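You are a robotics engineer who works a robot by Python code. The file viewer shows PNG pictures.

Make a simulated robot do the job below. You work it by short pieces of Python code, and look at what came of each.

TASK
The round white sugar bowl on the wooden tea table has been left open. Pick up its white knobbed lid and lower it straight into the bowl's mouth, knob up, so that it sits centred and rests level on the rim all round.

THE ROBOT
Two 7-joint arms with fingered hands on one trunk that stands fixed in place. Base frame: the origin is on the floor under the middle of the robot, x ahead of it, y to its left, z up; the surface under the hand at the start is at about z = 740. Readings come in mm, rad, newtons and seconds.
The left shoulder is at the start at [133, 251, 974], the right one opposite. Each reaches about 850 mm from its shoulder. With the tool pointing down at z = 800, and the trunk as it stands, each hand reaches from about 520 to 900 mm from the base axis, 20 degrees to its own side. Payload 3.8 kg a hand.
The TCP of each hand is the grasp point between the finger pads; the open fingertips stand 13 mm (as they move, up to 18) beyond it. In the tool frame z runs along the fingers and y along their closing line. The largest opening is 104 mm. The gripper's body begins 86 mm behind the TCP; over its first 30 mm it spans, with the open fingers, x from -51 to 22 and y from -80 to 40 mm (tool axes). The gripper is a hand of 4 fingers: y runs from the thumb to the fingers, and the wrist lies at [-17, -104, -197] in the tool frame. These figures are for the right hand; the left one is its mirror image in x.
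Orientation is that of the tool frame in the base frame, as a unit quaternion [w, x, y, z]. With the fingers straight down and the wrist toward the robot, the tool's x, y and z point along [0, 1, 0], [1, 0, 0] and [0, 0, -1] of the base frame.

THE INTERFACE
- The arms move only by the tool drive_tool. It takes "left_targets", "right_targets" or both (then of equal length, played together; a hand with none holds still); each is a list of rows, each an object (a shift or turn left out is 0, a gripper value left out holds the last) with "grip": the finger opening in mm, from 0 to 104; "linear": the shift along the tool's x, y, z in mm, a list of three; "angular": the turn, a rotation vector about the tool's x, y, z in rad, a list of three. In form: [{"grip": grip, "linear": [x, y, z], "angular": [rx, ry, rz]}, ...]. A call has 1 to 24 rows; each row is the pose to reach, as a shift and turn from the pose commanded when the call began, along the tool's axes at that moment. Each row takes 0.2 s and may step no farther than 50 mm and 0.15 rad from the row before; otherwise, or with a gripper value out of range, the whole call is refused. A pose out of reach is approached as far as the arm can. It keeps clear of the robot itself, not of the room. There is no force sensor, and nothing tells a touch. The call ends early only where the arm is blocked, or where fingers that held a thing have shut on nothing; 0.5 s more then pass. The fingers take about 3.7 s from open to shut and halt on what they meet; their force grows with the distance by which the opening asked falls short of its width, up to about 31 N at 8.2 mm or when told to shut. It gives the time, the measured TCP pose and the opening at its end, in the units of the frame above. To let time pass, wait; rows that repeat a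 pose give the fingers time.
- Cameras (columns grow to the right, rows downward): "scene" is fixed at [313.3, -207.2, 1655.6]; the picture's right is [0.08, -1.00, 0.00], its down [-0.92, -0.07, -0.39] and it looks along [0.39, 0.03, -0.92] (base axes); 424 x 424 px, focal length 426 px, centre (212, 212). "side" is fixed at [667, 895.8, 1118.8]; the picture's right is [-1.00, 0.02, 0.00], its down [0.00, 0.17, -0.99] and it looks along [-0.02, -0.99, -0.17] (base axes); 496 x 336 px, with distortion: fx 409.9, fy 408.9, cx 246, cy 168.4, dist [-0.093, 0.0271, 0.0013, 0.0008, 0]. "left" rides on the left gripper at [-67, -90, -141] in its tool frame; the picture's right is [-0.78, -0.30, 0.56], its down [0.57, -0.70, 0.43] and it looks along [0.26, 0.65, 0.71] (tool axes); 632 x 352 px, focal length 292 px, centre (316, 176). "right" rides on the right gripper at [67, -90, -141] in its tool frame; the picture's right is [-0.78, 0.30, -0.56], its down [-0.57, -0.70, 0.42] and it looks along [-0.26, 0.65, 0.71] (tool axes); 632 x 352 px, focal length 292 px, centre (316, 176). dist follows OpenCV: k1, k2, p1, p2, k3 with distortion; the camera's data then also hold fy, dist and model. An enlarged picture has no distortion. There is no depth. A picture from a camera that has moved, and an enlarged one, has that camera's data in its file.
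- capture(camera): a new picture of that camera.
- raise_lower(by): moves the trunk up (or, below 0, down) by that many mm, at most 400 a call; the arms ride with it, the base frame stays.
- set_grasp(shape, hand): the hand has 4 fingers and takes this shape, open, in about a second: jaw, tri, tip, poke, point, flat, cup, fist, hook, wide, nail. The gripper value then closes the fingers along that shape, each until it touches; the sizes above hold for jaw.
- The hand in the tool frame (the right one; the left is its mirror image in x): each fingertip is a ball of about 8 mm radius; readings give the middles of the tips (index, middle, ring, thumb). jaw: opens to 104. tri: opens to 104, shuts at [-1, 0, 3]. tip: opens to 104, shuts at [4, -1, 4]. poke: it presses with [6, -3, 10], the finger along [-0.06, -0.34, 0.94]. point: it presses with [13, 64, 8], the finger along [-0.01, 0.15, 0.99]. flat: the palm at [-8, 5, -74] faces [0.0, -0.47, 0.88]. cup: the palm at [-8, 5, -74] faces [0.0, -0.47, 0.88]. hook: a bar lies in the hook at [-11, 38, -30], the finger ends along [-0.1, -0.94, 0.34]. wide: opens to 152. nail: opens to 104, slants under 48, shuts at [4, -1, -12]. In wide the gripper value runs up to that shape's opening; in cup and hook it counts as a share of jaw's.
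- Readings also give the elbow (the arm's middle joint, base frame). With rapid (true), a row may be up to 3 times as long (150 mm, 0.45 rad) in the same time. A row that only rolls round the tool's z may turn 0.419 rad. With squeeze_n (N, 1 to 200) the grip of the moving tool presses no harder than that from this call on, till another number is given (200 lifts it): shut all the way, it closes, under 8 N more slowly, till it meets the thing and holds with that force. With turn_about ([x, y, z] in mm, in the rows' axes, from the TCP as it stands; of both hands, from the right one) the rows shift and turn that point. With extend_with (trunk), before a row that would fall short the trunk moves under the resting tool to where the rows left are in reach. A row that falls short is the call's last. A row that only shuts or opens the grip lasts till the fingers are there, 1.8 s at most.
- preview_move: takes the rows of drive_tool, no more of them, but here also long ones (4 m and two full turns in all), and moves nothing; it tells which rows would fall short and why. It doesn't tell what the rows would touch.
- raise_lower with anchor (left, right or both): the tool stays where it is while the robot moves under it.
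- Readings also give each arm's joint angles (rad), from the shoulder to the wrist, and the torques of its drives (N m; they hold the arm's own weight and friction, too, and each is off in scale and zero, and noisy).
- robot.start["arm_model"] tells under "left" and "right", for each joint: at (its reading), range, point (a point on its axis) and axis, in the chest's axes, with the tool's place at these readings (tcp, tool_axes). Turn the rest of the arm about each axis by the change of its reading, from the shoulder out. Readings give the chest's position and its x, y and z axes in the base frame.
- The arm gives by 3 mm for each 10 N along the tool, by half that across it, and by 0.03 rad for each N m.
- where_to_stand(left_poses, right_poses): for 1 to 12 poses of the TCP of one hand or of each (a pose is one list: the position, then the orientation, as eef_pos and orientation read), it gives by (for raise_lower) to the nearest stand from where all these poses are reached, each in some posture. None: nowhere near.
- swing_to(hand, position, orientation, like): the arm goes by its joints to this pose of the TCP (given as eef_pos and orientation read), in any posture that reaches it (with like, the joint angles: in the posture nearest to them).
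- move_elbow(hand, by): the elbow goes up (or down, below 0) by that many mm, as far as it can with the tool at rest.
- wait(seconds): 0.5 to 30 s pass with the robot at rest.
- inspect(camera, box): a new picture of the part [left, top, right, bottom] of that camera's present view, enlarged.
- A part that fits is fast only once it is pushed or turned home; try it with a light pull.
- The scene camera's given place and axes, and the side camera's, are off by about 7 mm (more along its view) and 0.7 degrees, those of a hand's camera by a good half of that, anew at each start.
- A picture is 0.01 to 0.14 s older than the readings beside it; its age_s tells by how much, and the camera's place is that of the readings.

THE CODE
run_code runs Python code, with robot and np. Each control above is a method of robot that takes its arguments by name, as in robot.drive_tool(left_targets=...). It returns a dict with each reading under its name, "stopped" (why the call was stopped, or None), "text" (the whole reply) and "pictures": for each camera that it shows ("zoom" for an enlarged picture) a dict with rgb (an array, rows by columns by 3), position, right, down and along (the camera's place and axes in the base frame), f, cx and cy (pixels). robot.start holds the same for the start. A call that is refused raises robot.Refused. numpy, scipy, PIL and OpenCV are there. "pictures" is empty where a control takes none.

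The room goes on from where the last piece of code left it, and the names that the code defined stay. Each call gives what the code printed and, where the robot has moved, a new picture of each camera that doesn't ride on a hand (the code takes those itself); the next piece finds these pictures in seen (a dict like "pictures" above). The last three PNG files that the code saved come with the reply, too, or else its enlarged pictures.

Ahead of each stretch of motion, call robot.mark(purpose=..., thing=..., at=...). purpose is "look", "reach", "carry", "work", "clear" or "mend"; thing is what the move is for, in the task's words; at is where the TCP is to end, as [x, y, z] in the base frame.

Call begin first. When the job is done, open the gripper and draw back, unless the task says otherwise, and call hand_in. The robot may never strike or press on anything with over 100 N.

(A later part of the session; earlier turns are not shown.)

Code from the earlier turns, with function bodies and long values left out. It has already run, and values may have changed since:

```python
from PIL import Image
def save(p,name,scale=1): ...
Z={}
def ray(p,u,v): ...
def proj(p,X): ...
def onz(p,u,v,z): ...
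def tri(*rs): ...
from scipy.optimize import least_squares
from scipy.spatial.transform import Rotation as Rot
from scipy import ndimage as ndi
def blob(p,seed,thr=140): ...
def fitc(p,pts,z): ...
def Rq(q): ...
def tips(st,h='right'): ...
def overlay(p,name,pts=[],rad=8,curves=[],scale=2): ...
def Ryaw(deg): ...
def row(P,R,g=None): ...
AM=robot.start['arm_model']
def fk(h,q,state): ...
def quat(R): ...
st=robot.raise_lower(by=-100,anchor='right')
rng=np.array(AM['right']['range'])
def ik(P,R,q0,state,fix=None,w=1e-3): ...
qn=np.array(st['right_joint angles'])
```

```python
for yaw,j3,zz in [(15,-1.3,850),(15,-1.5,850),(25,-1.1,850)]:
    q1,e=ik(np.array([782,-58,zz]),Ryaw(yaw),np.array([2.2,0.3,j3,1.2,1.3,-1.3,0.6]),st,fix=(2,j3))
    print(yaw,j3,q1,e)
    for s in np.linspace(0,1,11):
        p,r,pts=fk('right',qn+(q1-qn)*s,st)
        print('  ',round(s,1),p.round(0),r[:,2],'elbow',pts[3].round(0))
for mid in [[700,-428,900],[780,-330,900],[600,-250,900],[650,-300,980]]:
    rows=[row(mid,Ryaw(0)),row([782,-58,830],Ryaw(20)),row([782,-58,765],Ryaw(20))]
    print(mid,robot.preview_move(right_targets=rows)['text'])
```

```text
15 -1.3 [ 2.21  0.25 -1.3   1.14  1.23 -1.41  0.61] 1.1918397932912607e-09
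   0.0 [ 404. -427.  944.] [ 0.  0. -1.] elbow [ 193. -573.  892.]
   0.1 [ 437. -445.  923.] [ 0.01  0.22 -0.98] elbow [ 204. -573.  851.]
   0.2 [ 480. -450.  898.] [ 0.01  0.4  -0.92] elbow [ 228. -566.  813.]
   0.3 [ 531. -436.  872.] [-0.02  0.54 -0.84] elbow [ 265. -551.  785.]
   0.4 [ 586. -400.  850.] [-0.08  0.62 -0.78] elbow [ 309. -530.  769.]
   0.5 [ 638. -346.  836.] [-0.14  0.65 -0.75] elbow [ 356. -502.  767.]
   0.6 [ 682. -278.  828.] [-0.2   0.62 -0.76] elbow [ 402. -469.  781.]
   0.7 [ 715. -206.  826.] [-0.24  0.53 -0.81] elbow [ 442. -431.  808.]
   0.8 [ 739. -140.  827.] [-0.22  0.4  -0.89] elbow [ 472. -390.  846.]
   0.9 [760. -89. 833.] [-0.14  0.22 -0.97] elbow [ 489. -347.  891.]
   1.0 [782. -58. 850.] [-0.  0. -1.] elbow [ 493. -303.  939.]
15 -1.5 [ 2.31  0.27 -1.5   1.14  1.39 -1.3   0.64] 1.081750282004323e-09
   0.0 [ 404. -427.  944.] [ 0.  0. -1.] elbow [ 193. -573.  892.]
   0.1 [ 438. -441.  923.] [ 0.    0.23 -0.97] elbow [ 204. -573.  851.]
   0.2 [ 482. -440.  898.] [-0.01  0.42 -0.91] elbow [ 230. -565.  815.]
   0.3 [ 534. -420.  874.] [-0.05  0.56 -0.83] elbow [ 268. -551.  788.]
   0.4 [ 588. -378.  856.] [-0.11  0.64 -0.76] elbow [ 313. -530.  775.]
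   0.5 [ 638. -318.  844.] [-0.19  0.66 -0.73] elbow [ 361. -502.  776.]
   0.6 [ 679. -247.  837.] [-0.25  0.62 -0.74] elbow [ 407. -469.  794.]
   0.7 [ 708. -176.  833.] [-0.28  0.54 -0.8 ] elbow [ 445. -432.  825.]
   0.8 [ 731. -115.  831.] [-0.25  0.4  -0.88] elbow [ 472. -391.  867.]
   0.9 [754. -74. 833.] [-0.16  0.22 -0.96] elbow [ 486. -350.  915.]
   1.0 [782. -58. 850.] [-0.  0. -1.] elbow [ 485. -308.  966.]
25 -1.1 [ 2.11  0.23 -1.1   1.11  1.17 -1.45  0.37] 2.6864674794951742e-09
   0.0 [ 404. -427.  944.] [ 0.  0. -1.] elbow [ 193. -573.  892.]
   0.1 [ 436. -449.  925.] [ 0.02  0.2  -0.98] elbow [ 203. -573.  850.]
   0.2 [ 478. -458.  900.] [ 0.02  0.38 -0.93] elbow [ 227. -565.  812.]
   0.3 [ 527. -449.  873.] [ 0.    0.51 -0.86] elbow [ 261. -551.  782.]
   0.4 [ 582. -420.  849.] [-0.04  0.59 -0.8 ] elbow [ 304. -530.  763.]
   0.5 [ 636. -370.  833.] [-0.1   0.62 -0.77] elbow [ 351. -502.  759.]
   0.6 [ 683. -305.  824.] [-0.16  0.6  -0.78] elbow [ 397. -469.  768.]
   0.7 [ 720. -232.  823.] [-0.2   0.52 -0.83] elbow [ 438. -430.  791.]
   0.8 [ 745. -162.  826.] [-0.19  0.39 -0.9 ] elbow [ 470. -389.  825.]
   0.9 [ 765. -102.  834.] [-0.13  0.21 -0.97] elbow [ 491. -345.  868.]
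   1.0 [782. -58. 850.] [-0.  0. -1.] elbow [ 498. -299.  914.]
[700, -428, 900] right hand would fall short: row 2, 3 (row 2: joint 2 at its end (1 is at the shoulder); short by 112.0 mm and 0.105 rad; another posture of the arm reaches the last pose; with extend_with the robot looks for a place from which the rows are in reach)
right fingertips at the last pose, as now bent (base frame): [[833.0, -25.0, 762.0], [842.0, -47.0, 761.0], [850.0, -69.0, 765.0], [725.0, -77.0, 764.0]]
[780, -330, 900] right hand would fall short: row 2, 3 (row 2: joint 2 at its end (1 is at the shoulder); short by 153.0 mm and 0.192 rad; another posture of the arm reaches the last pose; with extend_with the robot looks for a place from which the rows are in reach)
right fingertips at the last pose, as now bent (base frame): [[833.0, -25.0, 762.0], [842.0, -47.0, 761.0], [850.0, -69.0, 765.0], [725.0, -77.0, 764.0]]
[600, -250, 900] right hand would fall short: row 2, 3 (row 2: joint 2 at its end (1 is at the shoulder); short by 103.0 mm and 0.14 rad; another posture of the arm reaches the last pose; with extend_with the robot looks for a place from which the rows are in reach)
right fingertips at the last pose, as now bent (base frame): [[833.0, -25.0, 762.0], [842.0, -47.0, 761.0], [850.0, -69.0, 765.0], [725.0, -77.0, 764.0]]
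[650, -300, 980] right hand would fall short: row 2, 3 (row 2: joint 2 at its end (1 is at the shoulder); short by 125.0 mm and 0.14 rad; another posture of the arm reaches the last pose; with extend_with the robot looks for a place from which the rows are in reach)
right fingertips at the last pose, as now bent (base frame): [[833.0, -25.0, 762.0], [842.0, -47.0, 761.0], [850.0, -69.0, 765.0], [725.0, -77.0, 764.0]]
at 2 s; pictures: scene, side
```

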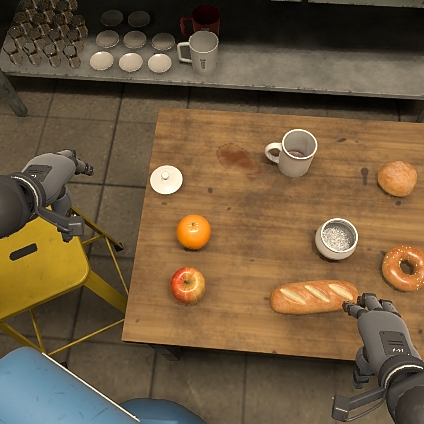

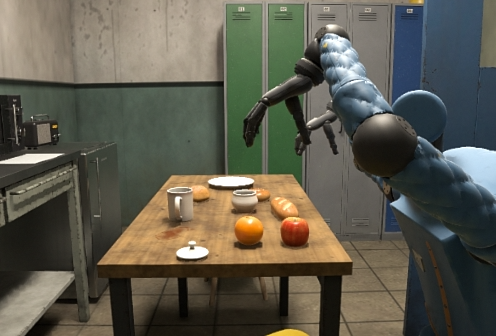

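```python
def jac(q,state):
    p,r,_=fk('right',q,state); J=np.zeros((6,7))
    for i in range(7):
        d=np.zeros(7);d[i]=1e-5
        p2,r2,_=fk('right',q+d,state)
        J[:3,i]=(p2-p)/1e-5/1000; J[3:,i]=Rot.from_matrix(r2@r.T).as_rotvec()/1e-5
    return p,r,J
def track(q,P1,R1,state,n=40,show=5):
    q=q.copy(); P0,Ra,_=fk('right',q,state); rv=Rot.from_matrix(R1@Ra.T).as_rotvec()
    for k in range(1,n+1):
        P=P0+(np.array(P1)-P0)*k/n; R=Rot.from_rotvec(rv*k/n).as_matrix()@Ra
        for it in range(3):
            p,r,J=jac(q,state); e=np.r_[(P-p)/1000,Rot.from_matrix(R@r.T).as_rotvec()]
            q=np.clip(q+J.T@np.linalg.solve(J@J.T+1e-6*np.eye(6),e),rng[:,0],rng[:,1])
        if k%show==0:
            p,r,pts=fk('right',q,state); print('  ',P.round(0),round(np.linalg.norm(P-p),1),q,pts[3].round(0))
    return q
track(qn,[782,-58,830],Ryaw(0),st)
sc=seen['scene']
print('table',onz(sc,123,341,738),onz(sc,355,359,738),onz(sc,160,109,738))
print('orange',onz(sc,193,231,775),'apple',onz(sc,187,285,775),'mug',onz(sc,299,143,830),'bread',onz(sc,272,300,765),onz(sc,358,293,765))
for P,yaw,j1 in [([520,-320,930],5,2.2),([560,-280,925],8,2.3),([600,-240,920],10,2.4),([782,-58,880],15,2.7)]:
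    q1,e=ik(np.array(P),Ryaw(yaw),np.array([j1,1.0,-1,2,1.7,-1.7,0.6]),st,fix=(0,j1))
    print(P,q1,e)
    for s in np.linspace(0,1,6):
        p,r,pts=fk('right',qn+(q1-qn)*s,st)
        print('  ',round(s,1),p.round(0),r[:,2],'elbow',pts[3].round(0))
```

```text
[ 451. -381.  930.] 0.0 [ 0.36  1.67  1.05  2.19  1.82 -1.78  0.73] [ 200. -569.  929.]
   [ 499. -335.  915.] 0.0 [ 0.24  1.85  0.99  2.19  1.78 -1.56  0.84] [ 220. -554.  977.]
   [ 546. -289.  901.] 0.0 [ 0.1   2.04  0.96  2.14  1.74 -1.37  0.95] [ 254. -527. 1024.]
   [ 593. -243.  887.] 0.0 [-0.03  2.24  0.97  2.05  1.71 -1.23  1.04] [ 297. -488. 1058.]
   [ 640. -196.  873.] 0.0 [-0.16  2.43  0.98  1.91  1.69 -1.14  1.1 ] [ 343. -442. 1076.]
   [ 688. -150.  858.] 13.8 [-0.29  2.57  1.02  1.72  1.67 -1.1   1.12] [ 384. -405. 1070.]
   [ 735. -104.  844.] 72.4 [-0.52  2.57  1.21  1.51  1.55 -1.19  1.11] [ 422. -403. 1024.]
   [782. -58. 830.] 158.1 [-0.72  2.57  1.41  1.31  1.4  -1.29  1.07] [ 446. -402.  978.]
table [397.32 -15.55 738.  ] [ 399.51 -493.06  738.  ] [981.31 -18.59 738.  ]
orange [ 637.08 -139.69  775.  ] apple [ 516.18 -138.73  775.  ] mug [ 846.68 -362.31  830.  ] bread [ 500.88 -318.02  765.  ] [ 529.78 -497.76  765.  ]
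[520, -320, 930] [ 2.2   1.16 -0.81  2.1   1.62 -1.91  0.81] 2.5805116336472948e-09
   0.0 [ 404. -427.  944.] [ 0.  0. -1.] elbow [ 193. -573.  892.]
   0.2 [ 423. -427.  927.] [-0.    0.09 -1.  ] elbow [ 205. -573.  869.]
   0.4 [ 449. -412.  915.] [-0.01  0.16 -0.99] elbow [ 232. -570.  855.]
   0.6 [ 477. -384.  912.] [-0.02  0.16 -0.99] elbow [ 266. -563.  857.]
   0.8 [ 502. -350.  918.] [-0.02  0.11 -0.99] elbow [ 300. -552.  879.]
   1.0 [ 520. -320.  930.] [-0.  0. -1.] elbow [ 322. -538.  918.]
[560, -280, 925] [ 2.3   1.06 -1.02  2.03  1.57 -1.79  0.81] 1.89219684279814e-09
   0.0 [ 404. -427.  944.] [ 0.  0. -1.] elbow [ 193. -573.  892.]
   0.2 [ 432. -426.  923.] [-0.    0.13 -0.99] elbow [ 209. -573.  863.]
   0.4 [ 469. -404.  909.] [-0.01  0.22 -0.98] elbow [ 244. -567.  846.]
   0.6 [ 507. -363.  906.] [-0.03  0.23 -0.97] elbow [ 288. -556.  852.]
   0.8 [ 538. -317.  913.] [-0.03  0.15 -0.99] elbow [ 327. -539.  884.]
   1.0 [ 560. -280.  925.] [-0.  0. -1.] elbow [ 350. -519.  936.]
[600, -240, 920] [ 2.4   0.94 -1.22  1.93  1.54 -1.67  0.82] 1.8389608244158515e-09
   0.0 [ 404. -427.  944.] [ 0.  0. -1.] elbow [ 193. -573.  892.]
   0.2 [ 441. -425.  919.] [ 0.    0.18 -0.98] elbow [ 213. -572.  856.]
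   0.4 [ 490. -394.  903.] [-0.02  0.29 -0.96] elbow [ 257. -563.  837.]
   0.6 [ 537. -339.  902.] [-0.05  0.3  -0.95] elbow [ 310. -547.  849.]
   0.8 [ 573. -279.  910.] [-0.05  0.19 -0.98] elbow [ 355. -523.  892.]
   1.0 [ 600. -240.  920.] [-0.  0. -1.] elbow [ 373. -495.  960.]
[782, -58, 880] [ 2.7   0.15 -2.19  1.06  2.08 -0.97  0.52] 3.004683039598627e-08
   0.0 [ 404. -427.  944.] [ 0.  0. -1.] elbow [ 193. -573.  892.]
   0.2 [ 485. -402.  895.] [-0.11  0.51 -0.86] elbow [ 241. -563.  810.]
   0.4 [ 583. -289.  874.] [-0.33  0.7  -0.63] elbow [ 342. -517.  783.]
   0.6 [ 640. -123.  865.] [-0.51  0.6  -0.61] elbow [ 438. -444.  836.]
   0.8 [682. -17. 833.] [-0.44  0.36 -0.82] elbow [ 478. -358.  944.]
   1.0 [782. -58. 880.] [-0.  0. -1.] elbow [ 442. -274. 1061.]
at 2 s; pictures: none, as the robot has not moved
```

```python
for j1 in [2.1,2.3]:
    qm,e=ik(np.array([520,-320,930.]),Ryaw(6),np.array([j1,1.0,-1,2,1.7,-1.7,0.6]),st,fix=(0,j1))
    print(j1,qm)
    q=track(qm,[782,-58,850],Ryaw(20),st,n=20)
    q=track(q,[782,-58,765],Ryaw(20),st,n=5)
    q=track(q,[782,-58,870],Ryaw(20),st,n=5)
    q=track(q,[640,-452,870],Ryaw(0),st,n=20)
    q=track(q,[640,-452,825],Ryaw(0),st,n=5)
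```

```text
2.1 [ 2.1   1.12 -0.68  2.1   1.59 -1.96  0.8 ]
   [ 586. -255.  910.] 0.0 [ 2.08  0.9  -0.8   1.99  1.42 -1.89  0.8 ] [ 396. -490.  904.]
   [ 651. -189.  890.] 0.0 [ 2.06  0.69 -0.92  1.81  1.26 -1.79  0.75] [ 444. -437.  901.]
   [ 717. -124.  870.] 0.0 [ 2.07  0.47 -1.01  1.53  1.15 -1.66  0.64] [ 479. -374.  901.]
   [782. -58. 850.] 0.0 [ 2.09  0.22 -1.07  1.12  1.09 -1.5   0.46] [ 499. -295.  909.]
   [782. -58. 765.] 0.0 [ 1.93  0.28 -1.12  1.26  1.01 -1.39  0.54] [ 498. -314.  858.]
   [782. -58. 870.] 0.0 [ 2.13  0.2  -1.06  1.08  1.1  -1.52  0.44] [ 498. -288.  922.]
   [ 746. -157.  870.] 0.0 [ 2.07  0.49 -1.01  1.41  1.14 -1.62  0.54] [ 476. -380.  903.]
   [ 711. -255.  870.] 0.0 [ 2.02  0.75 -0.94  1.6   1.2  -1.67  0.54] [ 433. -453.  890.]
   [ 675. -354.  870.] 0.0 [ 1.98  0.99 -0.87  1.69  1.27 -1.68  0.48] [ 376. -509.  882.]
   [ 640. -452.  870.] 0.0 [ 1.93  1.22 -0.82  1.67  1.34 -1.65  0.36] [ 315. -545.  880.]
   [ 640. -452.  825.] 0.0 [ 1.81  1.29 -0.84  1.75  1.35 -1.51  0.39] [ 293. -554.  868.]
2.3 [ 2.3   1.2  -0.94  2.1   1.65 -1.84  0.79]
   [ 586. -255.  910.] 0.0 [ 2.24  0.98 -1.03  1.99  1.5  -1.76  0.82] [ 374. -503.  931.]
   [ 651. -189.  890.] 0.0 [ 2.2   0.75 -1.12  1.81  1.36 -1.66  0.78] [ 428. -451.  931.]
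   [ 717. -124.  870.] 0.0 [ 2.18  0.52 -1.19  1.53  1.27 -1.55  0.68] [ 469. -387.  929.]
   [782. -58. 850.] 0.0 [ 2.17  0.25 -1.23  1.12  1.22 -1.41  0.5 ] [ 495. -304.  930.]
   [782. -58. 765.] 0.0 [ 2.03  0.32 -1.29  1.26  1.14 -1.3   0.59] [ 496. -323.  883.]
   [782. -58. 870.] 0.0 [ 2.21  0.23 -1.22  1.08  1.24 -1.43  0.48] [ 493. -297.  942.]
   [ 746. -157.  870.] 0.0 [ 2.18  0.54 -1.19  1.41  1.26 -1.51  0.57] [ 467. -391.  928.]
   [ 711. -255.  870.] 0.0 [ 2.15  0.8  -1.14  1.6   1.31 -1.56  0.58] [ 420. -464.  916.]
   [ 675. -354.  870.] 0.0 [ 2.13  1.05 -1.1   1.69  1.36 -1.57  0.51] [ 362. -517.  906.]
   [ 640. -452.  870.] 0.0 [ 2.12  1.26 -1.07  1.67  1.41 -1.57  0.37] [ 302. -550.  898.]
   [ 640. -452.  825.] 0.0 [ 2.03  1.33 -1.1   1.75  1.4  -1.44  0.4 ] [ 284. -557.  886.]
at 2 s; pictures: none, as the robot has not moved
```

```python
robot.mark(purpose='reach',thing='white knobbed lid',at=[782,-58,820])
st=robot.set_grasp(shape='tri',hand='right')
print(st['right_fingertips'])
st=robot.swing_to(hand='right',position=[520,-320,930],orientation=quat(Ryaw(6)),like=[float(a) for a in qm])
print(st['text'])
cmdP=np.array([520,-320,930.]); cmdR=Ryaw(6)
rows=[row([770,-70,865],Ryaw(20)),row([782,-58,820],Ryaw(20)),row([782,-58,765],Ryaw(20)),row([782,-58,870],Ryaw(20)),row([640,-452,870],Ryaw(0)),row([640,-452,825],Ryaw(0))]
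print(robot.preview_move(right_targets=rows)['text'])
S={'1':st}
p=robot.capture(camera='right')['pictures']['right'];Z['right1']=p;overlay(p,'r1.png',tips(st))
p=robot.capture(camera='left')['pictures']['left'];Z['left1']=p;overlay(p,'l1.png',tips(st,'left'))
```

```text
[[11.4, 58.2, 2.6], [-11.9, 60.5, 3.9], [-29.7, -6.2, -52.0], [0.5, -60.1, 1.5]]
time_s: 8.1
left_eef_pos: [582.8, 45.8, 1029.0]
left_orientation: [-0.002, 0.706, 0.708, 0.001]
left_gripper_width: 103.6
left_shape: jaw
left_fingertips: [[-12.6, 58.2, 3.0], [11.5, 60.4, 3.9], [35.7, 60.0, 0.5], [0.1, -59.4, 1.4]]
left_joint angles: [2.574, 0.241, -1.089, 1.478, 1.424, -2.019, 1.18]
left_joint torques: [14.73, 0.43, 3.37, -1.5, -0.55, 0.46, 0.17]
left_elbow: [447.6, 305.0, 1052.5]
right_eef_pos: [520.4, -319.3, 931.2]
right_orientation: [0.0, 0.668, 0.744, 0.001]
right_gripper_width: 103.8
right_shape: tri
right_fingertips: [[11.4, 58.2, 2.6], [-11.9, 60.5, 3.9], [-30.3, -6.6, -54.2], [0.5, -60.1, 1.5]]
right_joint angles: [2.239, 1.182, -0.838, 2.105, 1.644, -1.887, 0.801]
right_joint torques: [9.69, -2.59, 4.22, -2.54, -0.38, 0.59, -0.04]
right_elbow: [315.6, -541.3, 924.1]
trunk travel left (down, up): [-30.0, 726.0]
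chest position: [167.3, -1.1, 878.1]
chest axes: [[0.8993, 0.0005, -0.4373], [0.0, 1.0, 0.001], [0.4373, -0.0009, 0.8993]]
every row is in reach
right fingertips at the last pose, as now bent (base frame): [[699.0, -440.0, 822.0], [700.0, -463.0, 821.0], [633.0, -482.0, 879.0], [580.0, -452.0, 824.0]]
at 8 s; pictures: scene, side, r1.png, l1.png
```

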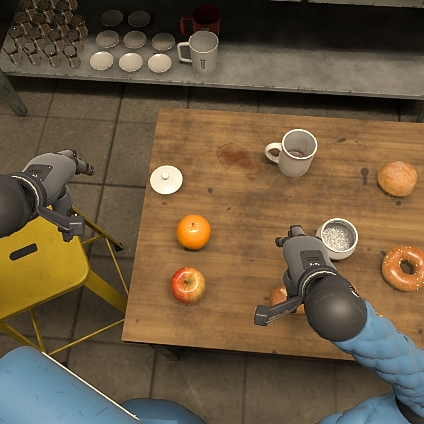

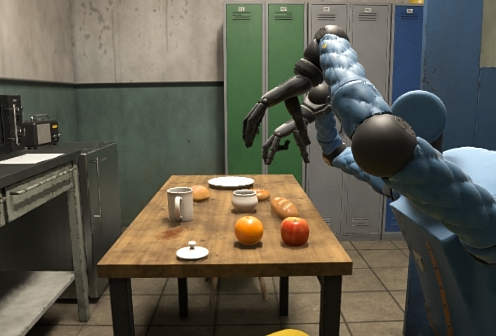

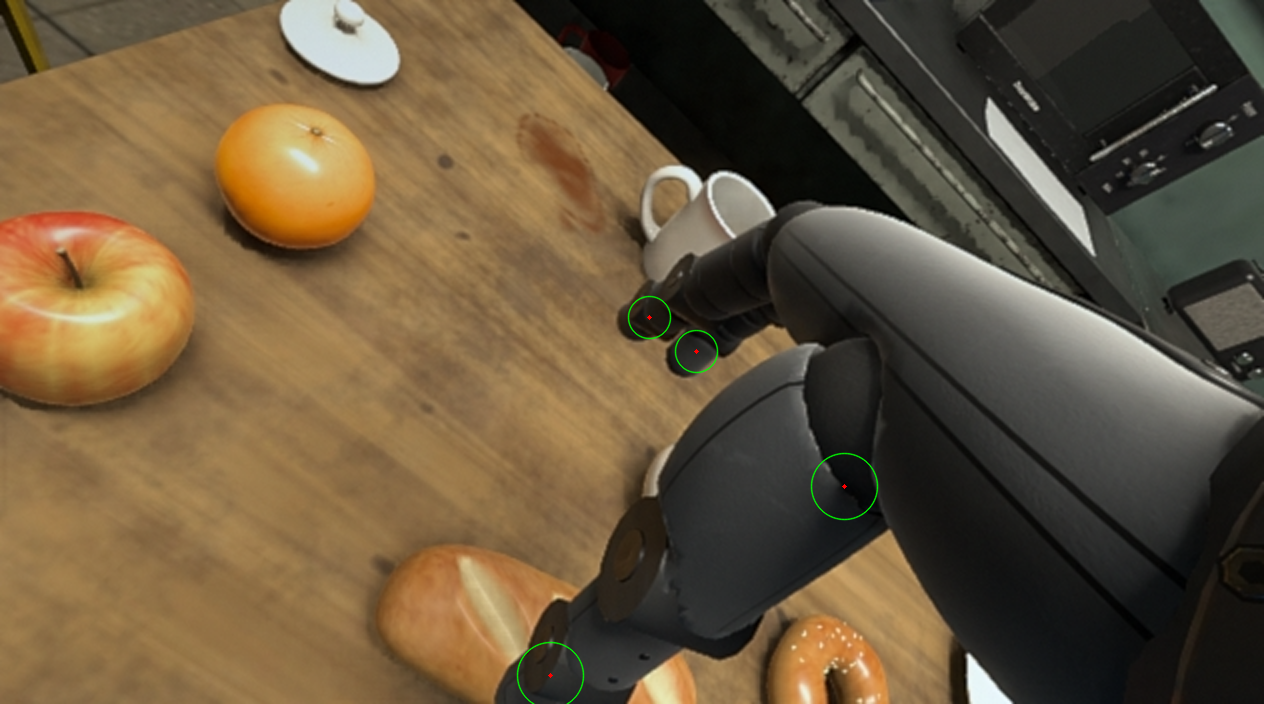

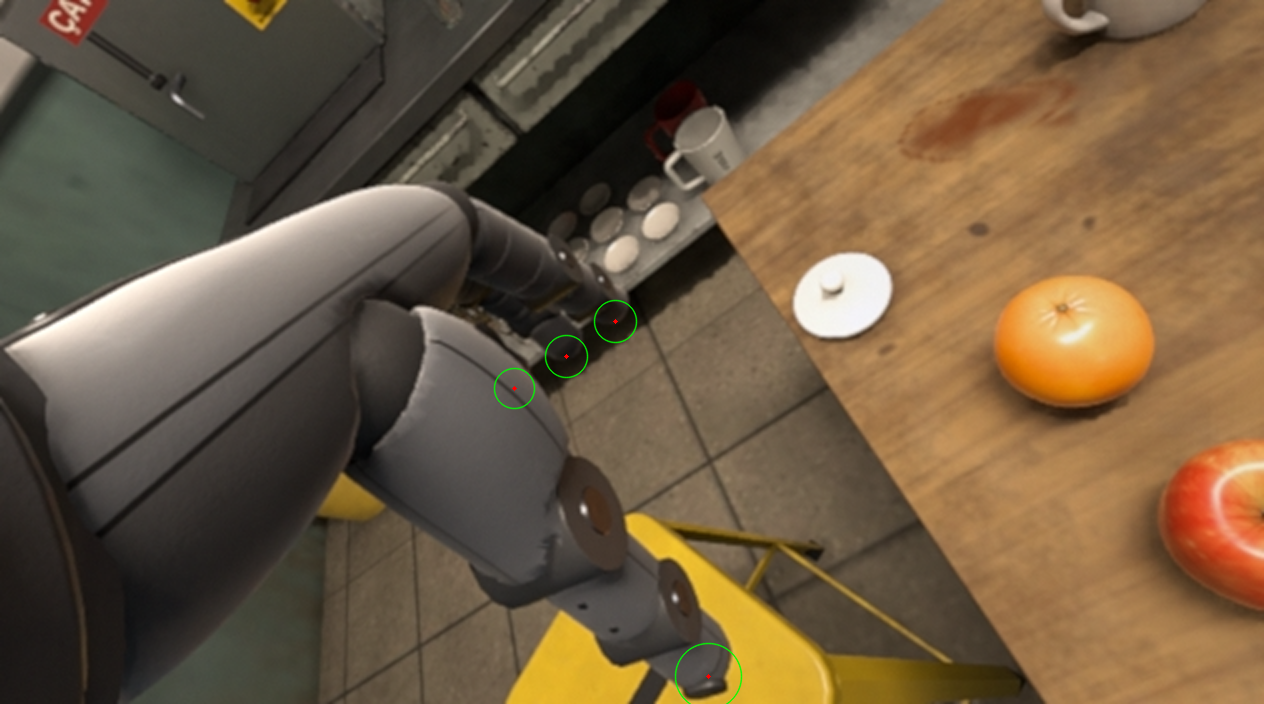

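```python
from scipy.interpolate import PchipInterpolator
print(tri(ray(Z['sl'],206,170),ray(Z['dl'],241,130),ray(Z['ll'],288,142.5),ray(Z['right1'],174.5,6.5),ray(Z['left1'],416,141)))
def path(wps,R1=None,g0=None,g1=None,n=12,**kw):
    global cmdP,cmdR,st
    W=np.vstack([cmdP]+[np.array(w,float) for w in wps])
    if R1 is None: R1=cmdR
    d=np.r_[0,np.cumsum(np.linalg.norm(np.diff(W,axis=0),axis=1)+1e-6)]; d/=d[-1]
    f=PchipInterpolator(d,W); rv=Rot.from_matrix(R1@cmdR.T).as_rotvec()
    rows=[]
    for k in range(1,n+1):
        t=k/n; s=t*t*(3-2*t)
        rows.append(row(f(s),Rot.from_rotvec(rv*s).as_matrix()@cmdR,None if g1 is None else g0+(g1-g0)*min(1,t*1.15)))
    st=robot.drive_tool(right_targets=rows,**kw)
    cmdP=W[-1].copy(); cmdR=R1.copy()
    brief(st)
    return st
def brief(s):
    for k in ['stopped','time_s','right_eef_pos','right_orientation','right_gripper_width','right_fingertips','right_joint angles','right_joint torques','right_elbow']: print(k,s[k])
robot.mark(purpose='reach',thing='white knobbed lid',at=[778,-56,812])
path([[680,-160,897],[765,-70,852],[778,-56,812]],Ryaw(20),104,46,n=14)
S['2']=st
p=robot.capture(camera='right')['pictures']['right'];Z['right2']=p;overlay(p,'r2.png',tips(st))
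p=robot.capture(camera='left')['pictures']['left'];Z['left2']=p;overlay(p,'l2.png',tips(st))
p=robot.inspect(camera='side',box=[140,195,246,267])['pictures']['zoom'];Z['d2']=p;overlay(p,'d2.png',tips(st))
```

```text
(array([777.2 , -52.97, 774.66]), [10.6, 4.5, 8.2, 8.9, 6.0])
stopped None
time_s 11.9
right_eef_pos [777.0, -57.3, 811.7]
right_orientation [-0.001, 0.575, 0.818, 0.002]
right_gripper_width 46.1
right_fingertips [[9.3, 30.9, 3.6], [-11.2, 31.6, 4.1], [-30.3, -6.6, -54.2], [0.0, -30.8, 3.2]]
right_joint angles [2.089, 0.298, -1.215, 1.257, 1.154, -1.403, 0.576]
right_joint torques [18.24, -0.1, 6.35, 0.38, -0.27, 0.7, -0.12]
right_elbow [494.9, -317.5, 904.4]
at 12 s; pictures: scene, side, r2.png, l2.png, d2.png
```

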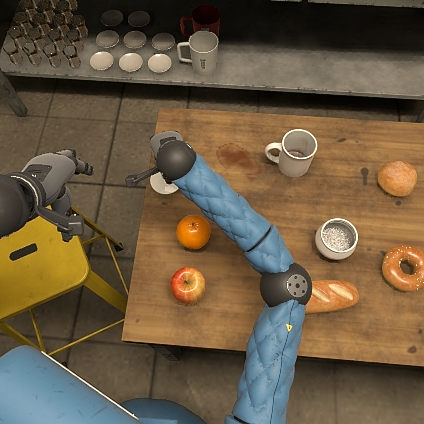

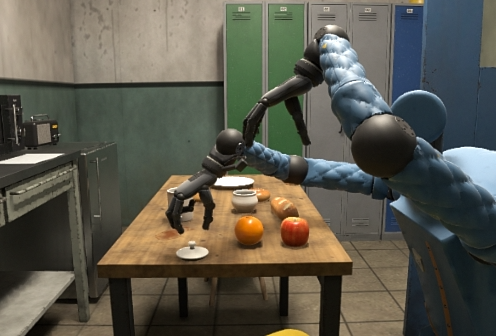

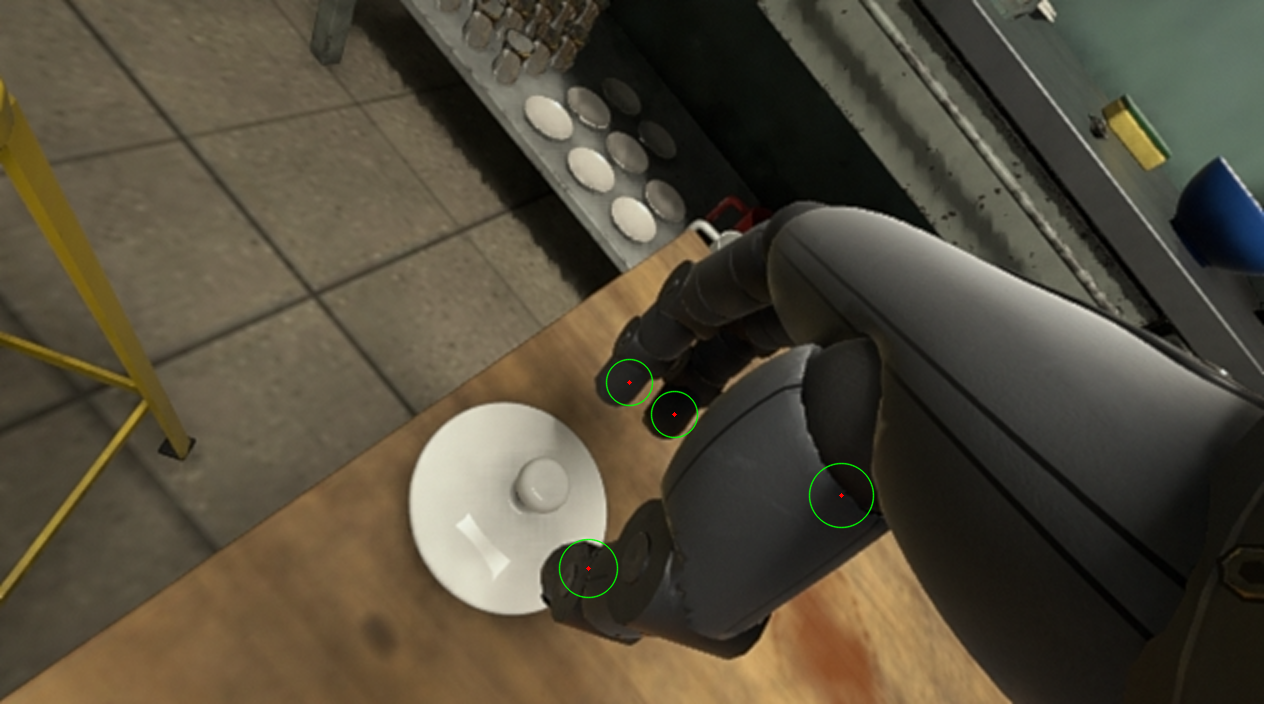

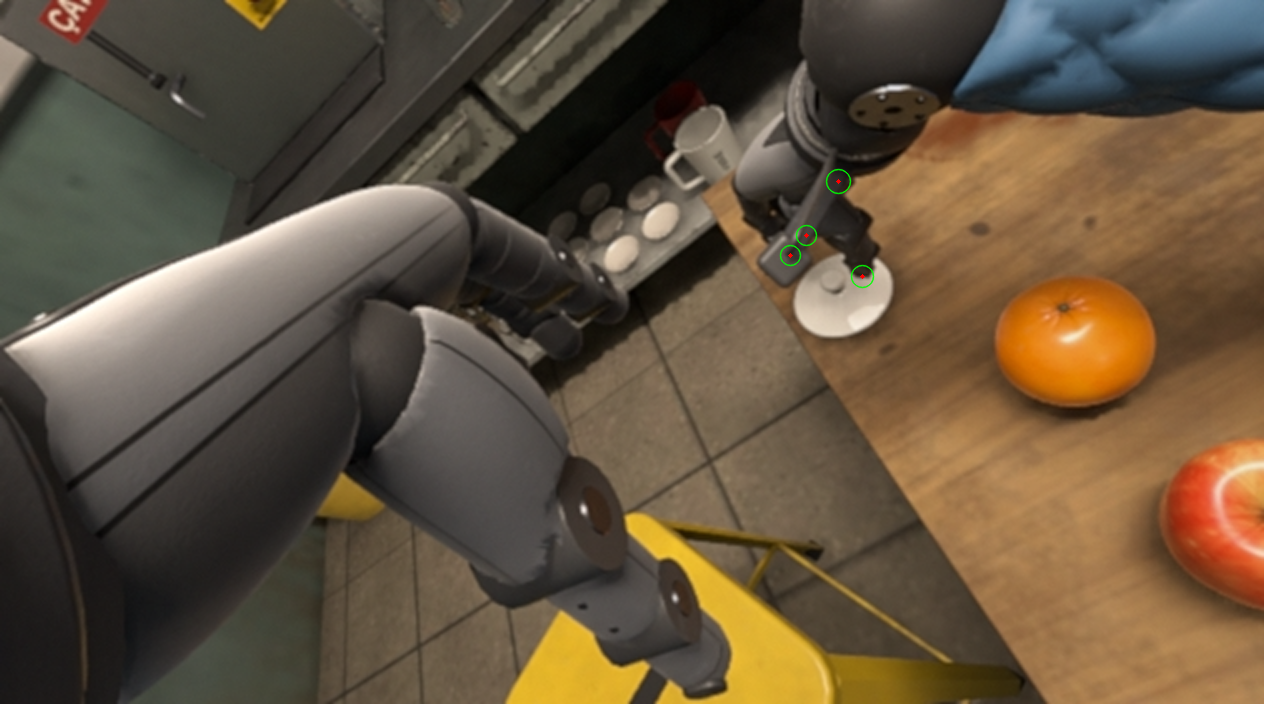

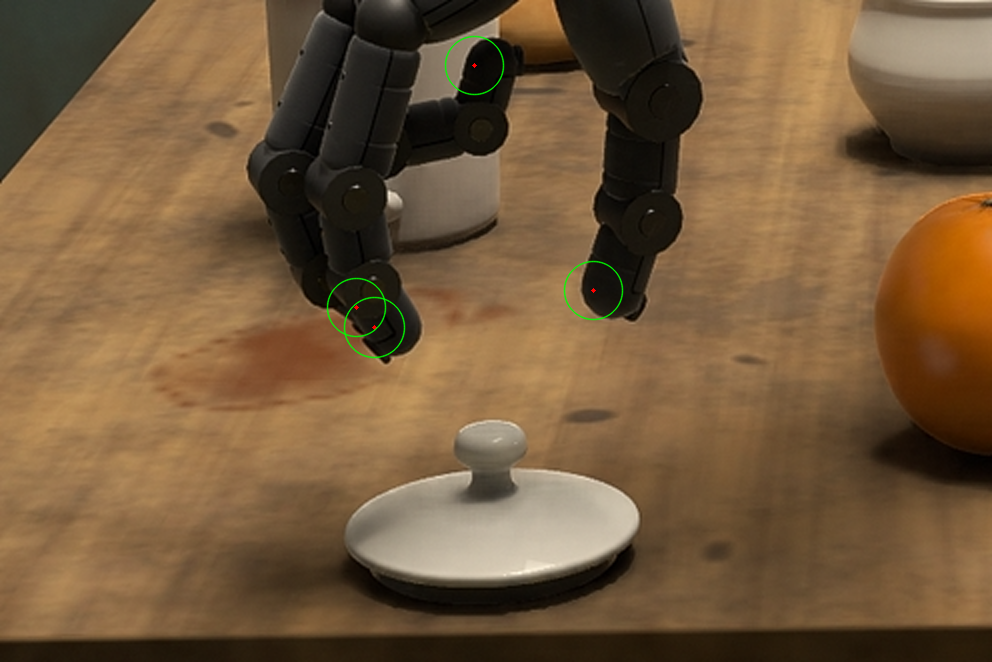

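```python
p=robot.inspect(camera='right',box=[170,160,400,330])['pictures']['zoom'];Z['r2z']=p;overlay(p,'r2z.png',tips(st),scale=3);print(p['rgb'].shape)
p=robot.inspect(camera='side',box=[160,212,230,262])['pictures']['zoom'];Z['d2z']=p
q=dict(p);q['rgb']=(255*(p['rgb']/255.)**0.6).astype(np.uint8);overlay(q,'d2z.png',[],scale=3);print(p['rgb'].shape)
sc0=robot.start['pictures']['scene'];Z['sc0']=sc0
Image.fromarray(sc0['rgb'][90:310,120:340]).resize((1100,1100),Image.BICUBIC).save('sc0.png')
```

```text
(352, 632, 3)
(331, 496, 3)
at 12 s; pictures: r2z.png, d2z.png, sc0.png
```

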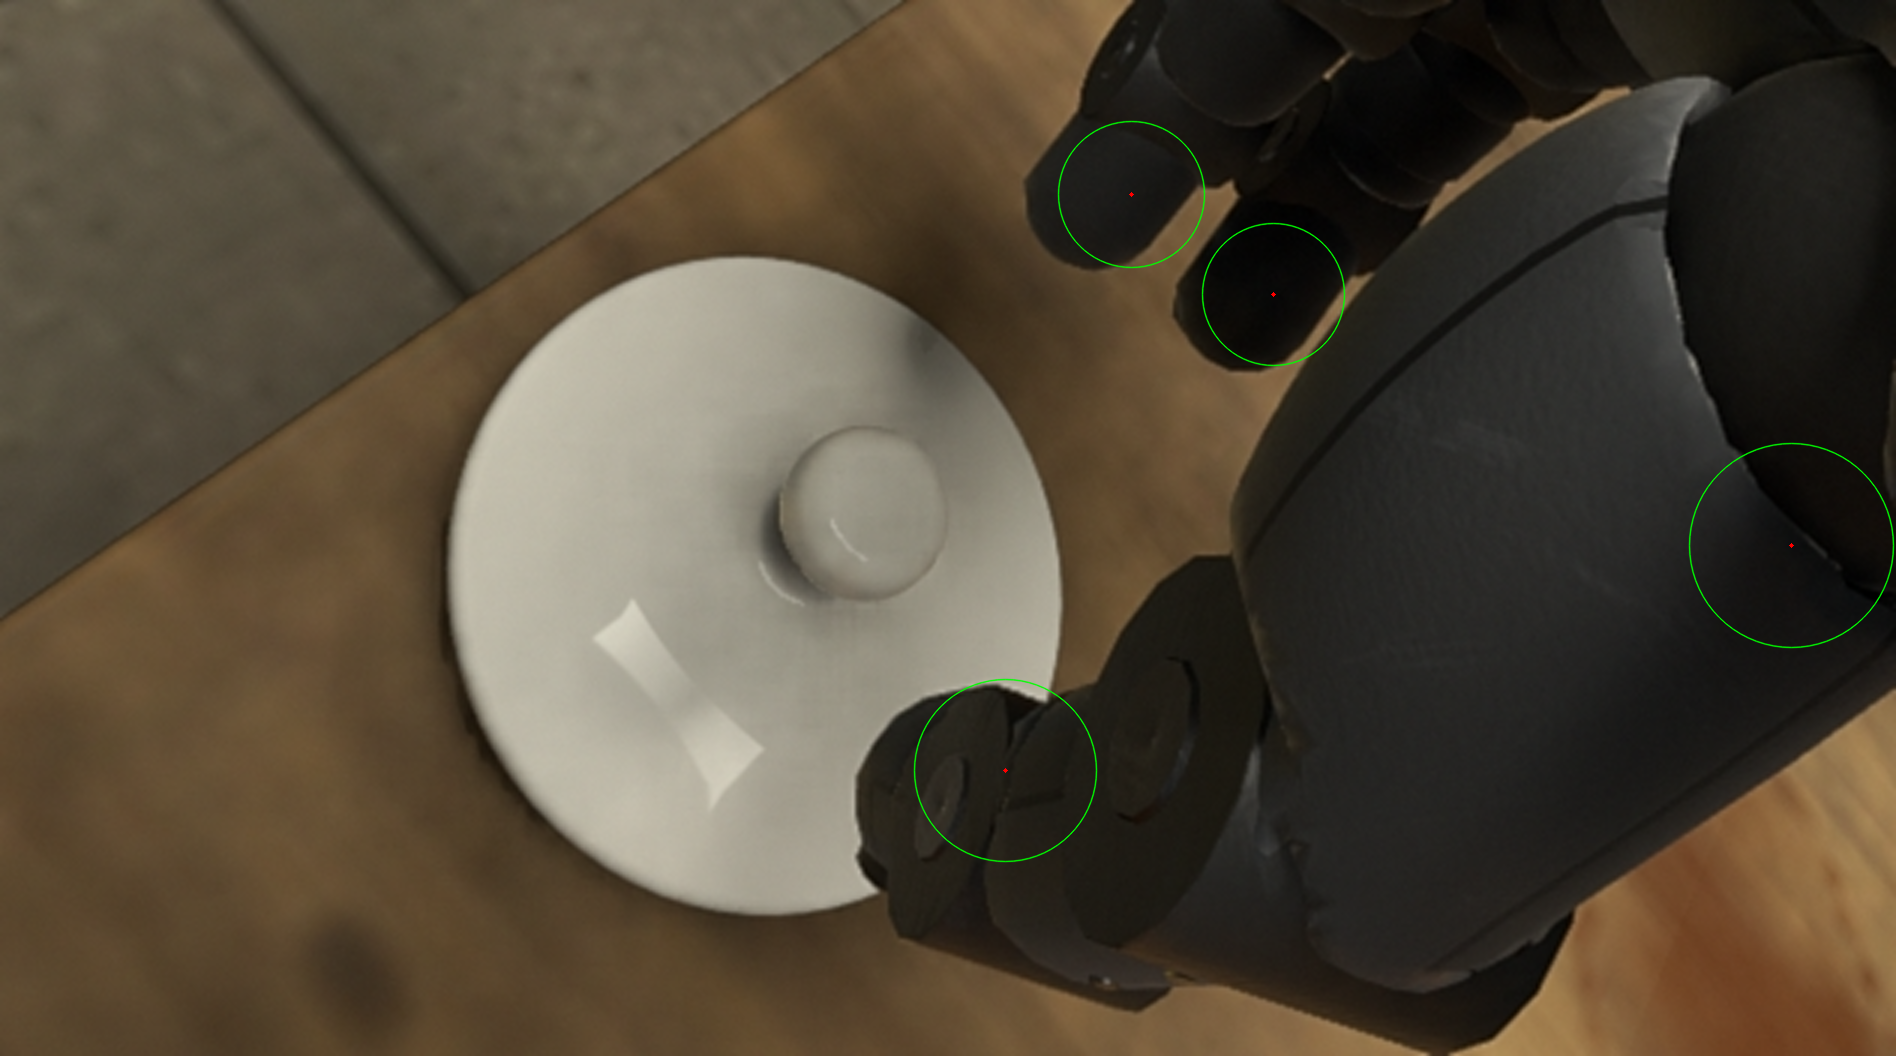

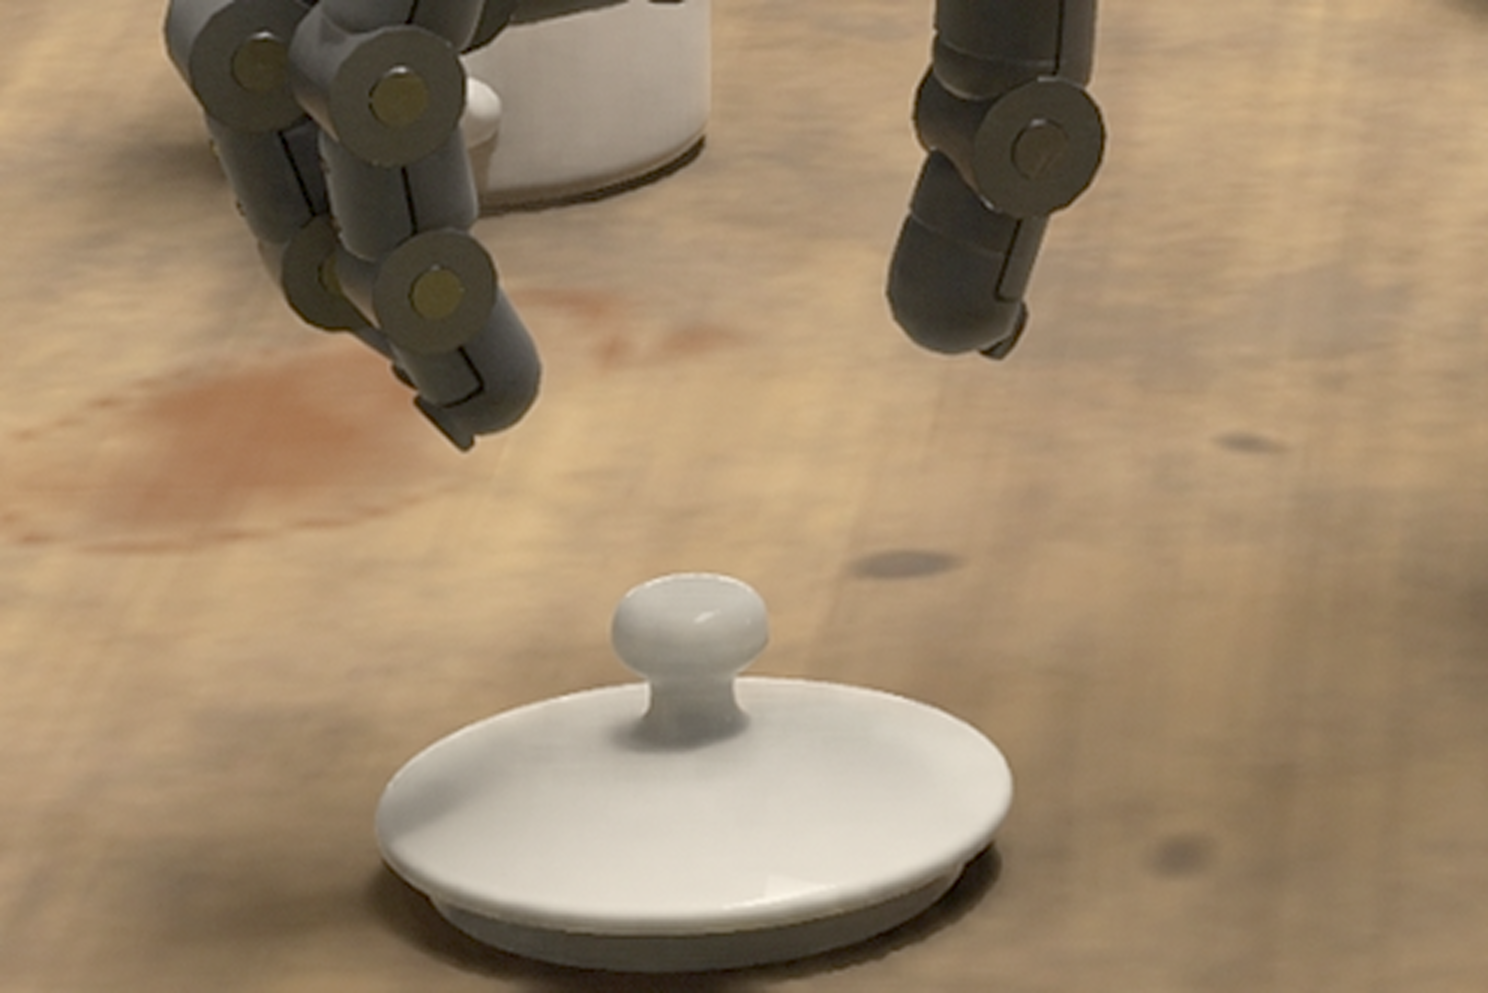

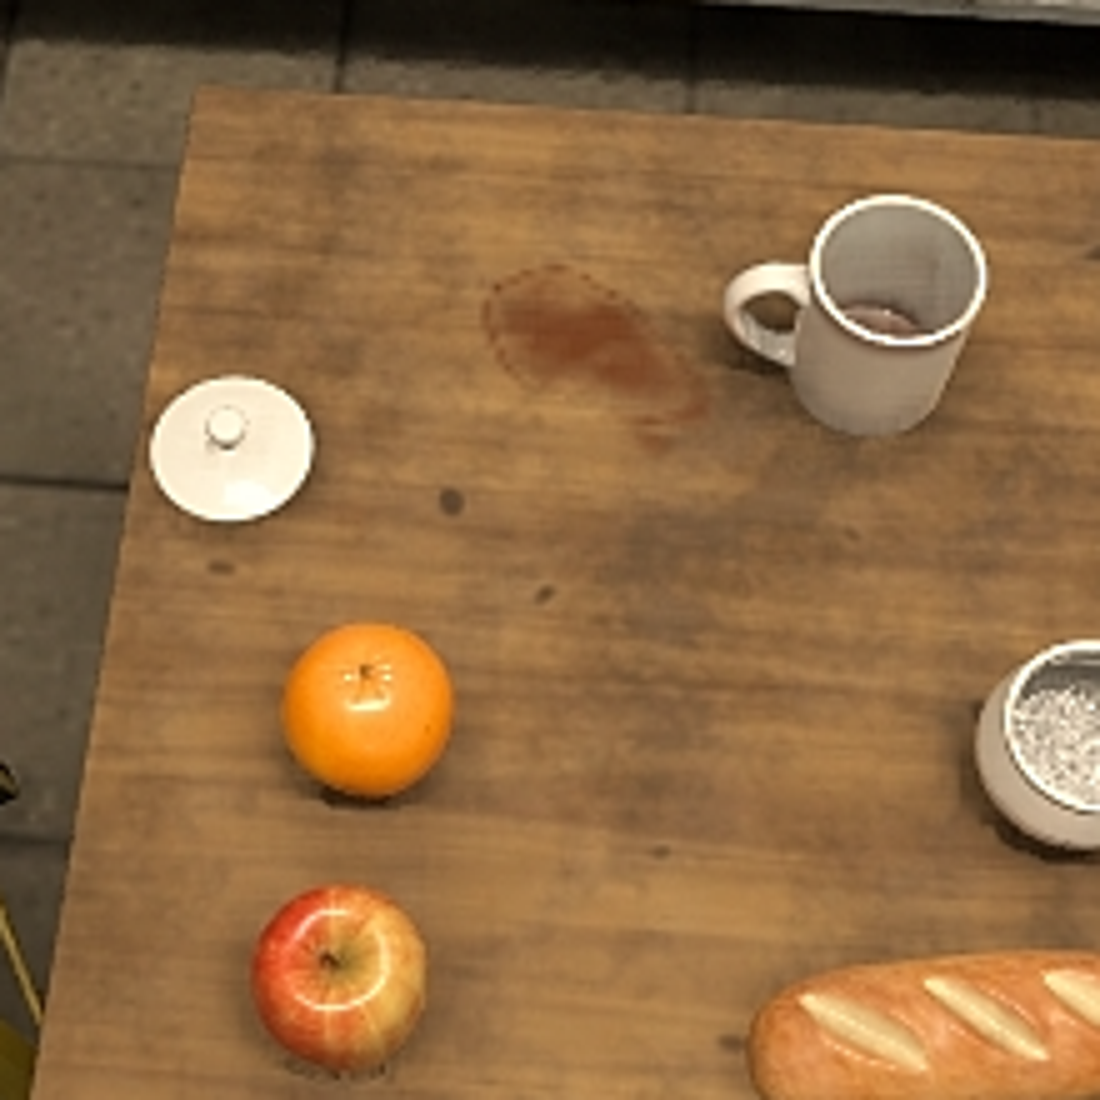

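```python
CAM={'sl':'scene','sb':'scene','sc0':'scene','sh':'scene','dl':'side','db':'side','dh':'side','d2':'side','d2z':'side','ll':'left','left0':'left','left1':'left','right0':'right','rb':'right','right1':'right','right2':'right','r2z':'right'}
GRP={'ll':'l0','left0':'l0','left1':'l1','right0':'r0','rb':'r0','right1':'r1','right2':'r2','r2z':'r2'}
s5=lambda u,v:(120+u/5,90+v/5)
OBS={
'knob':[('sl',206.3,170,2),('dl',241.5,130,2),('ll',288,142.7,2),('right1',174.5,6.5,.7),('left1',416,141,.7),('r2z',864/3,514/3,1),('d2z',690/3,627/3,1.5)],
'A':[('left0',496.5,148,.5),('left1',489.5,114.5,.5),('right1',223,80.7,.5),('right0',175.5,3.5,.7),('d2z',905/3,564/3,2),('sc0',*s5(451,501),.4)],
'B':[('left0',543.5,148.5,.6),('left1',544.5,111,.6),('right1',231.5,118,.6),('right0',191,32.5,.6),('d2z',1247/3,442/3,3),('sc0',*s5(545,594),.4)],
'C':[('ll',430,324,3),('left1',442.5,175,.6),('right1',139,38,.7),('r2z',357/3,978/3,3),('d2z',1180/3,855/3,2),('sc0',*s5(221,568),.4)],
'D':[('right1',213.7,204,.7),('sc0',*s5(660,852),.5)],
'corner':[('left0',370,124,1),('left1',352,98,1),('right2',347,115,1.5),('sc0',*s5(197,87),.7)],
'stem':[('left0',533.5,189.5,.6),('left1',531.5,154,.6),('right1',158,65.7,.6),('sc0',*s5(367,670),.5)],
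}
T0=tips(robot.start);T2=tips(S['2'])
KN=[(T2[0],'d2z',482/3,374/3,3),(T2[3],'d2z',950/3,291/3,3),(T2[0],'r2z',1096/3,199/3,2.5),(T2[1],'r2z',1246/3,303/3,2.5),
    (T0[0],'dh',232/2,506/2,2),(T0[3],'dh',559/2,494/2,2),(T0[1],'right0',689/2,356/2,1.2),(T0[0],'right0',639/2,320/2,1.2),(T0[3],'sh',355/2,717/2,3),(T0[0],'sh',273/2,150/2,3)]
def edge_pts(p,C,wid=6,ch=2,sign=-1):
    # refine a projected closed curve to the strongest edge along its normal
    uv=proj(p,C); c=uv.mean(0); t=np.roll(uv,-1,0)-np.roll(uv,1,0); n=np.stack([t[:,1],-t[:,0]],1); n/=np.linalg.norm(n,axis=1)[:,None]
    n*=np.sign(((uv-c)*n).sum(1))[:,None]
    im=ndi.gaussian_filter(p['rgb'][...,ch].astype(float),0.8); s=np.arange(-wid,wid+.01,.25); out=[];g=[]
    for a,b in zip(uv,n):
        L=a+s[:,None]*b; v=ndi.map_coordinates(im,[L[:,1]-.5,L[:,0]-.5],order=1,mode='nearest'); d=ndi.gaussian_filter1d(np.gradient(v),2)*sign; i=d.argmax(); out.append(L[i]); g.append(d[i]*4)
    return np.array(out),np.array(g)
def circ(c,r,n=60,R=np.eye(3)):
    a=np.linspace(0,2*np.pi,n,endpoint=False); return np.array(c)+np.stack([r*np.cos(a),r*np.sin(a),0*a],1)@R.T
LID={'sl':blob(Z['sl'],(215,260))[::25],'ll':blob(Z['ll'],(312,220))[::25],
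 'r2z':np.array([[740,256],[600,294],[500,400],[447,570],[480,740],[600,872],[770,915],[860,900],[1062,600],[1030,460],[960,352],[850,277]])/3,
 'd2z':np.array([[376,826],[1013,792],[450,733],[570,691],[850,686],[960,727],[500,912],[680,933],[850,912],[960,867]])/3}
RIM={'sb':np.array([[120,180],[218,87],[344,200],[245,296],[150,112],[300,117],[152,252],[318,264]]),
 'rb':np.array([[615,66],[530,95],[484,200],[505,310],[570,405],[640,465],[720,97],[810,165],[880,255]])/2,
 'db':np.array([[130,96],[356,92],[243,63],[243,125]])}
cams=['scene','side','left','right']
def corr(p,d):
    B=np.stack([p['right'],p['down'],p['along']],1); B2=B@Rot.from_rotvec(d[3:6]).as_matrix()
    q=dict(p); q['position']=p['position']+B@d[:3]; q['right'],q['down'],q['along']=B2.T; return q
def torus_res(p,pts,c,R,r,Rm=np.eye(3)):
    # signed distance (mm) of each ray from the outer silhouette of a torus
    pts=np.asarray(pts,float)
    D=p['along']+np.outer((pts[:,0]-p['cx'])/p['f'],p['right'])+np.outer((pts[:,1]-p['cy'])/p['f'],p['down']); D/=np.linalg.norm(D,axis=1)[:,None]
    D=D@Rm; o=(p['position']-c)@Rm
    H=o+D*(-o[2]/D[:,2])[:,None]; a=np.arctan2(H[:,1],H[:,0])
    for it in range(4):
        C=np.stack([R*np.cos(a),R*np.sin(a),0*a],1); Tn=np.stack([-R*np.sin(a),R*np.cos(a),0*a],1)
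        E=np.cross(C-o,D); G=np.cross(Tn,D); a=a-0.7*(E*G).sum(1)/(G*G).sum(1)
    C=np.stack([R*np.cos(a),R*np.sin(a),0*a],1); Tn=np.stack([-np.sin(a),np.cos(a),0*a],1)
    N=np.cross(Tn,D); N/=np.linalg.norm(N,axis=1)[:,None]; N*=np.sign((N*C).sum(1))[:,None]
    return ((o-C)*N).sum(1)-r
def bundle():
    grps=sorted(set(GRP.values())); names=list(OBS)
    X0=[tri(*[ray(Z[k],u,v) for k,u,v,s in OBS[n]])[0] for n in names]
    x0=np.r_[np.zeros(24+6*len(grps)),np.ravel(X0),750,37.5,640,-450,808,36,740]
    def unpack(x):
        D={c:x[6*i:6*i+6] for i,c in enumerate(cams)}; G={g:x[24+6*i:30+6*i] for i,g in enumerate(grps)}
        o=24+6*len(grps); X={n:x[o+3*i:o+3*i+3] for i,n in enumerate(names)}
        return D,G,X,x[o+3*len(names):]
    def f(x):
        D,G,X,e=unpack(x); r=[]
        P={k:corr(Z[k],D[CAM[k]]+(G[GRP[k]] if k in GRP else 0)) for k in CAM}
        for c in cams: r+=list(D[c]/(np.array([5,5,10,.009,.009,.009])*(1 if c in('scene','side') else .6)))
        for g in grps: r+=list(G[g]/np.array([.4,.4,.4,.002,.002,.002]))
        for n in names:
            for k,u,v,s in OBS[n]: r+=list((proj(P[k],X[n])-[u,v])/s)
            if len(n)==1 or n=='corner': r.append((X[n][2]-e[6])/.3)
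        for Xk,k,u,v,s in KN: r+=list((proj(P[k],Xk)-[u,v])/s)
        for k,pts in LID.items(): r+=list(torus_res(P[k],pts,np.r_[X['knob'][:2],e[0]],e[1],1.5)/.5)
        for k,pts in RIM.items(): r+=list(torus_res(P[k],pts,e[2:5],e[5],2.2)/.5)
        return np.array(r)
    s=least_squares(f,x0,x_scale='jac',loss='soft_l1',f_scale=2,max_nfev=40)
    sd=np.sqrt(np.diag(np.linalg.inv(s.jac.T@s.jac)))
    D,G,X,e=unpack(s.x); _,_,Xs,es=unpack(sd)
    print('rms',np.sqrt(np.mean(s.fun**2)),np.abs(s.fun).max())
    for c in cams: print(c,D[c][:3],np.degrees(D[c][3:]))
    print('knob',X['knob'],Xs['knob']); print('lidz,lidR,rim xyz,rimR,table',e,es)
    return D,G,X,e
D,G,X,e=bundle()
```

```text
rms 0.5737299055516859 3.706401690923339
scene [  1.61   0.53 -11.29] [ 0.38 -0.66  0.11]
side [-3.53 -1.54  2.35] [-0.13 -0.07  0.06]
left [ 0.67  4.04 -1.39] [-0.5  -0.02 -0.02]
right [3.21 0.03 5.23] [-0.02  0.09  0.18]
knob [779.26 -49.27 771.44] [0.66 0.58 0.79]
lidz,lidR,rim xyz,rimR,table [ 749.2    37.41  645.13 -445.24  805.07   36.74  740.71] [0.78 0.1  0.79 0.78 0.93 0.18 0.88]
at 12 s; pictures: none, as the robot has not moved
```

```python
robot.mark(purpose='reach',thing='white knobbed lid',at=[777.3,-48.4,774.3])
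off=cmdP-np.array(st['right_eef_pos'])
path([np.array([777.3,-50,792])+off,np.array([777.3,-48.4,774.3])+off],None,46,34,n=5)
S['3']=st
def look(cam,box,key,gam=1,scale=3,pts=None,curves=[]):
    p=robot.inspect(camera=cam,box=box)['pictures']['zoom'];Z[key]=p
    q=corr(p,D[cam]);q['rgb']=(255*(p['rgb']/255.)**gam).astype(np.uint8);overlay(q,key+'.png',tips(st) if pts is None else pts,scale=scale,curves=curves)
look('right',[170,160,400,330],'r3z',0.8,2)
look('side',[160,218,230,268],'d3z',0.6,2)
print(tips(st))
```

```text
stopped None
time_s 13.2
right_eef_pos [777.2, -47.4, 775.0]
right_orientation [0.0, 0.575, 0.818, 0.001]
right_gripper_width 33.1
right_fingertips [[8.9, 24.8, 4.2], [-11.9, 25.0, 4.2], [-30.3, -6.6, -54.2], [-0.2, -24.8, 3.6]]
right_joint angles [2.025, 0.295, -1.236, 1.29, 1.103, -1.361, 0.614]
right_joint torques [18.85, 0.15, 6.27, 0.85, -0.37, 0.76, -0.04]
right_elbow [498.3, -317.7, 886.5]
[[797.53 -30.62 770.85]
 [804.76 -50.13 770.83]
 [781.19 -78.23 829.15]
 [753.94 -55.98 771.36]]
at 13 s; pictures: scene, side, r3z.png, d3z.png
```

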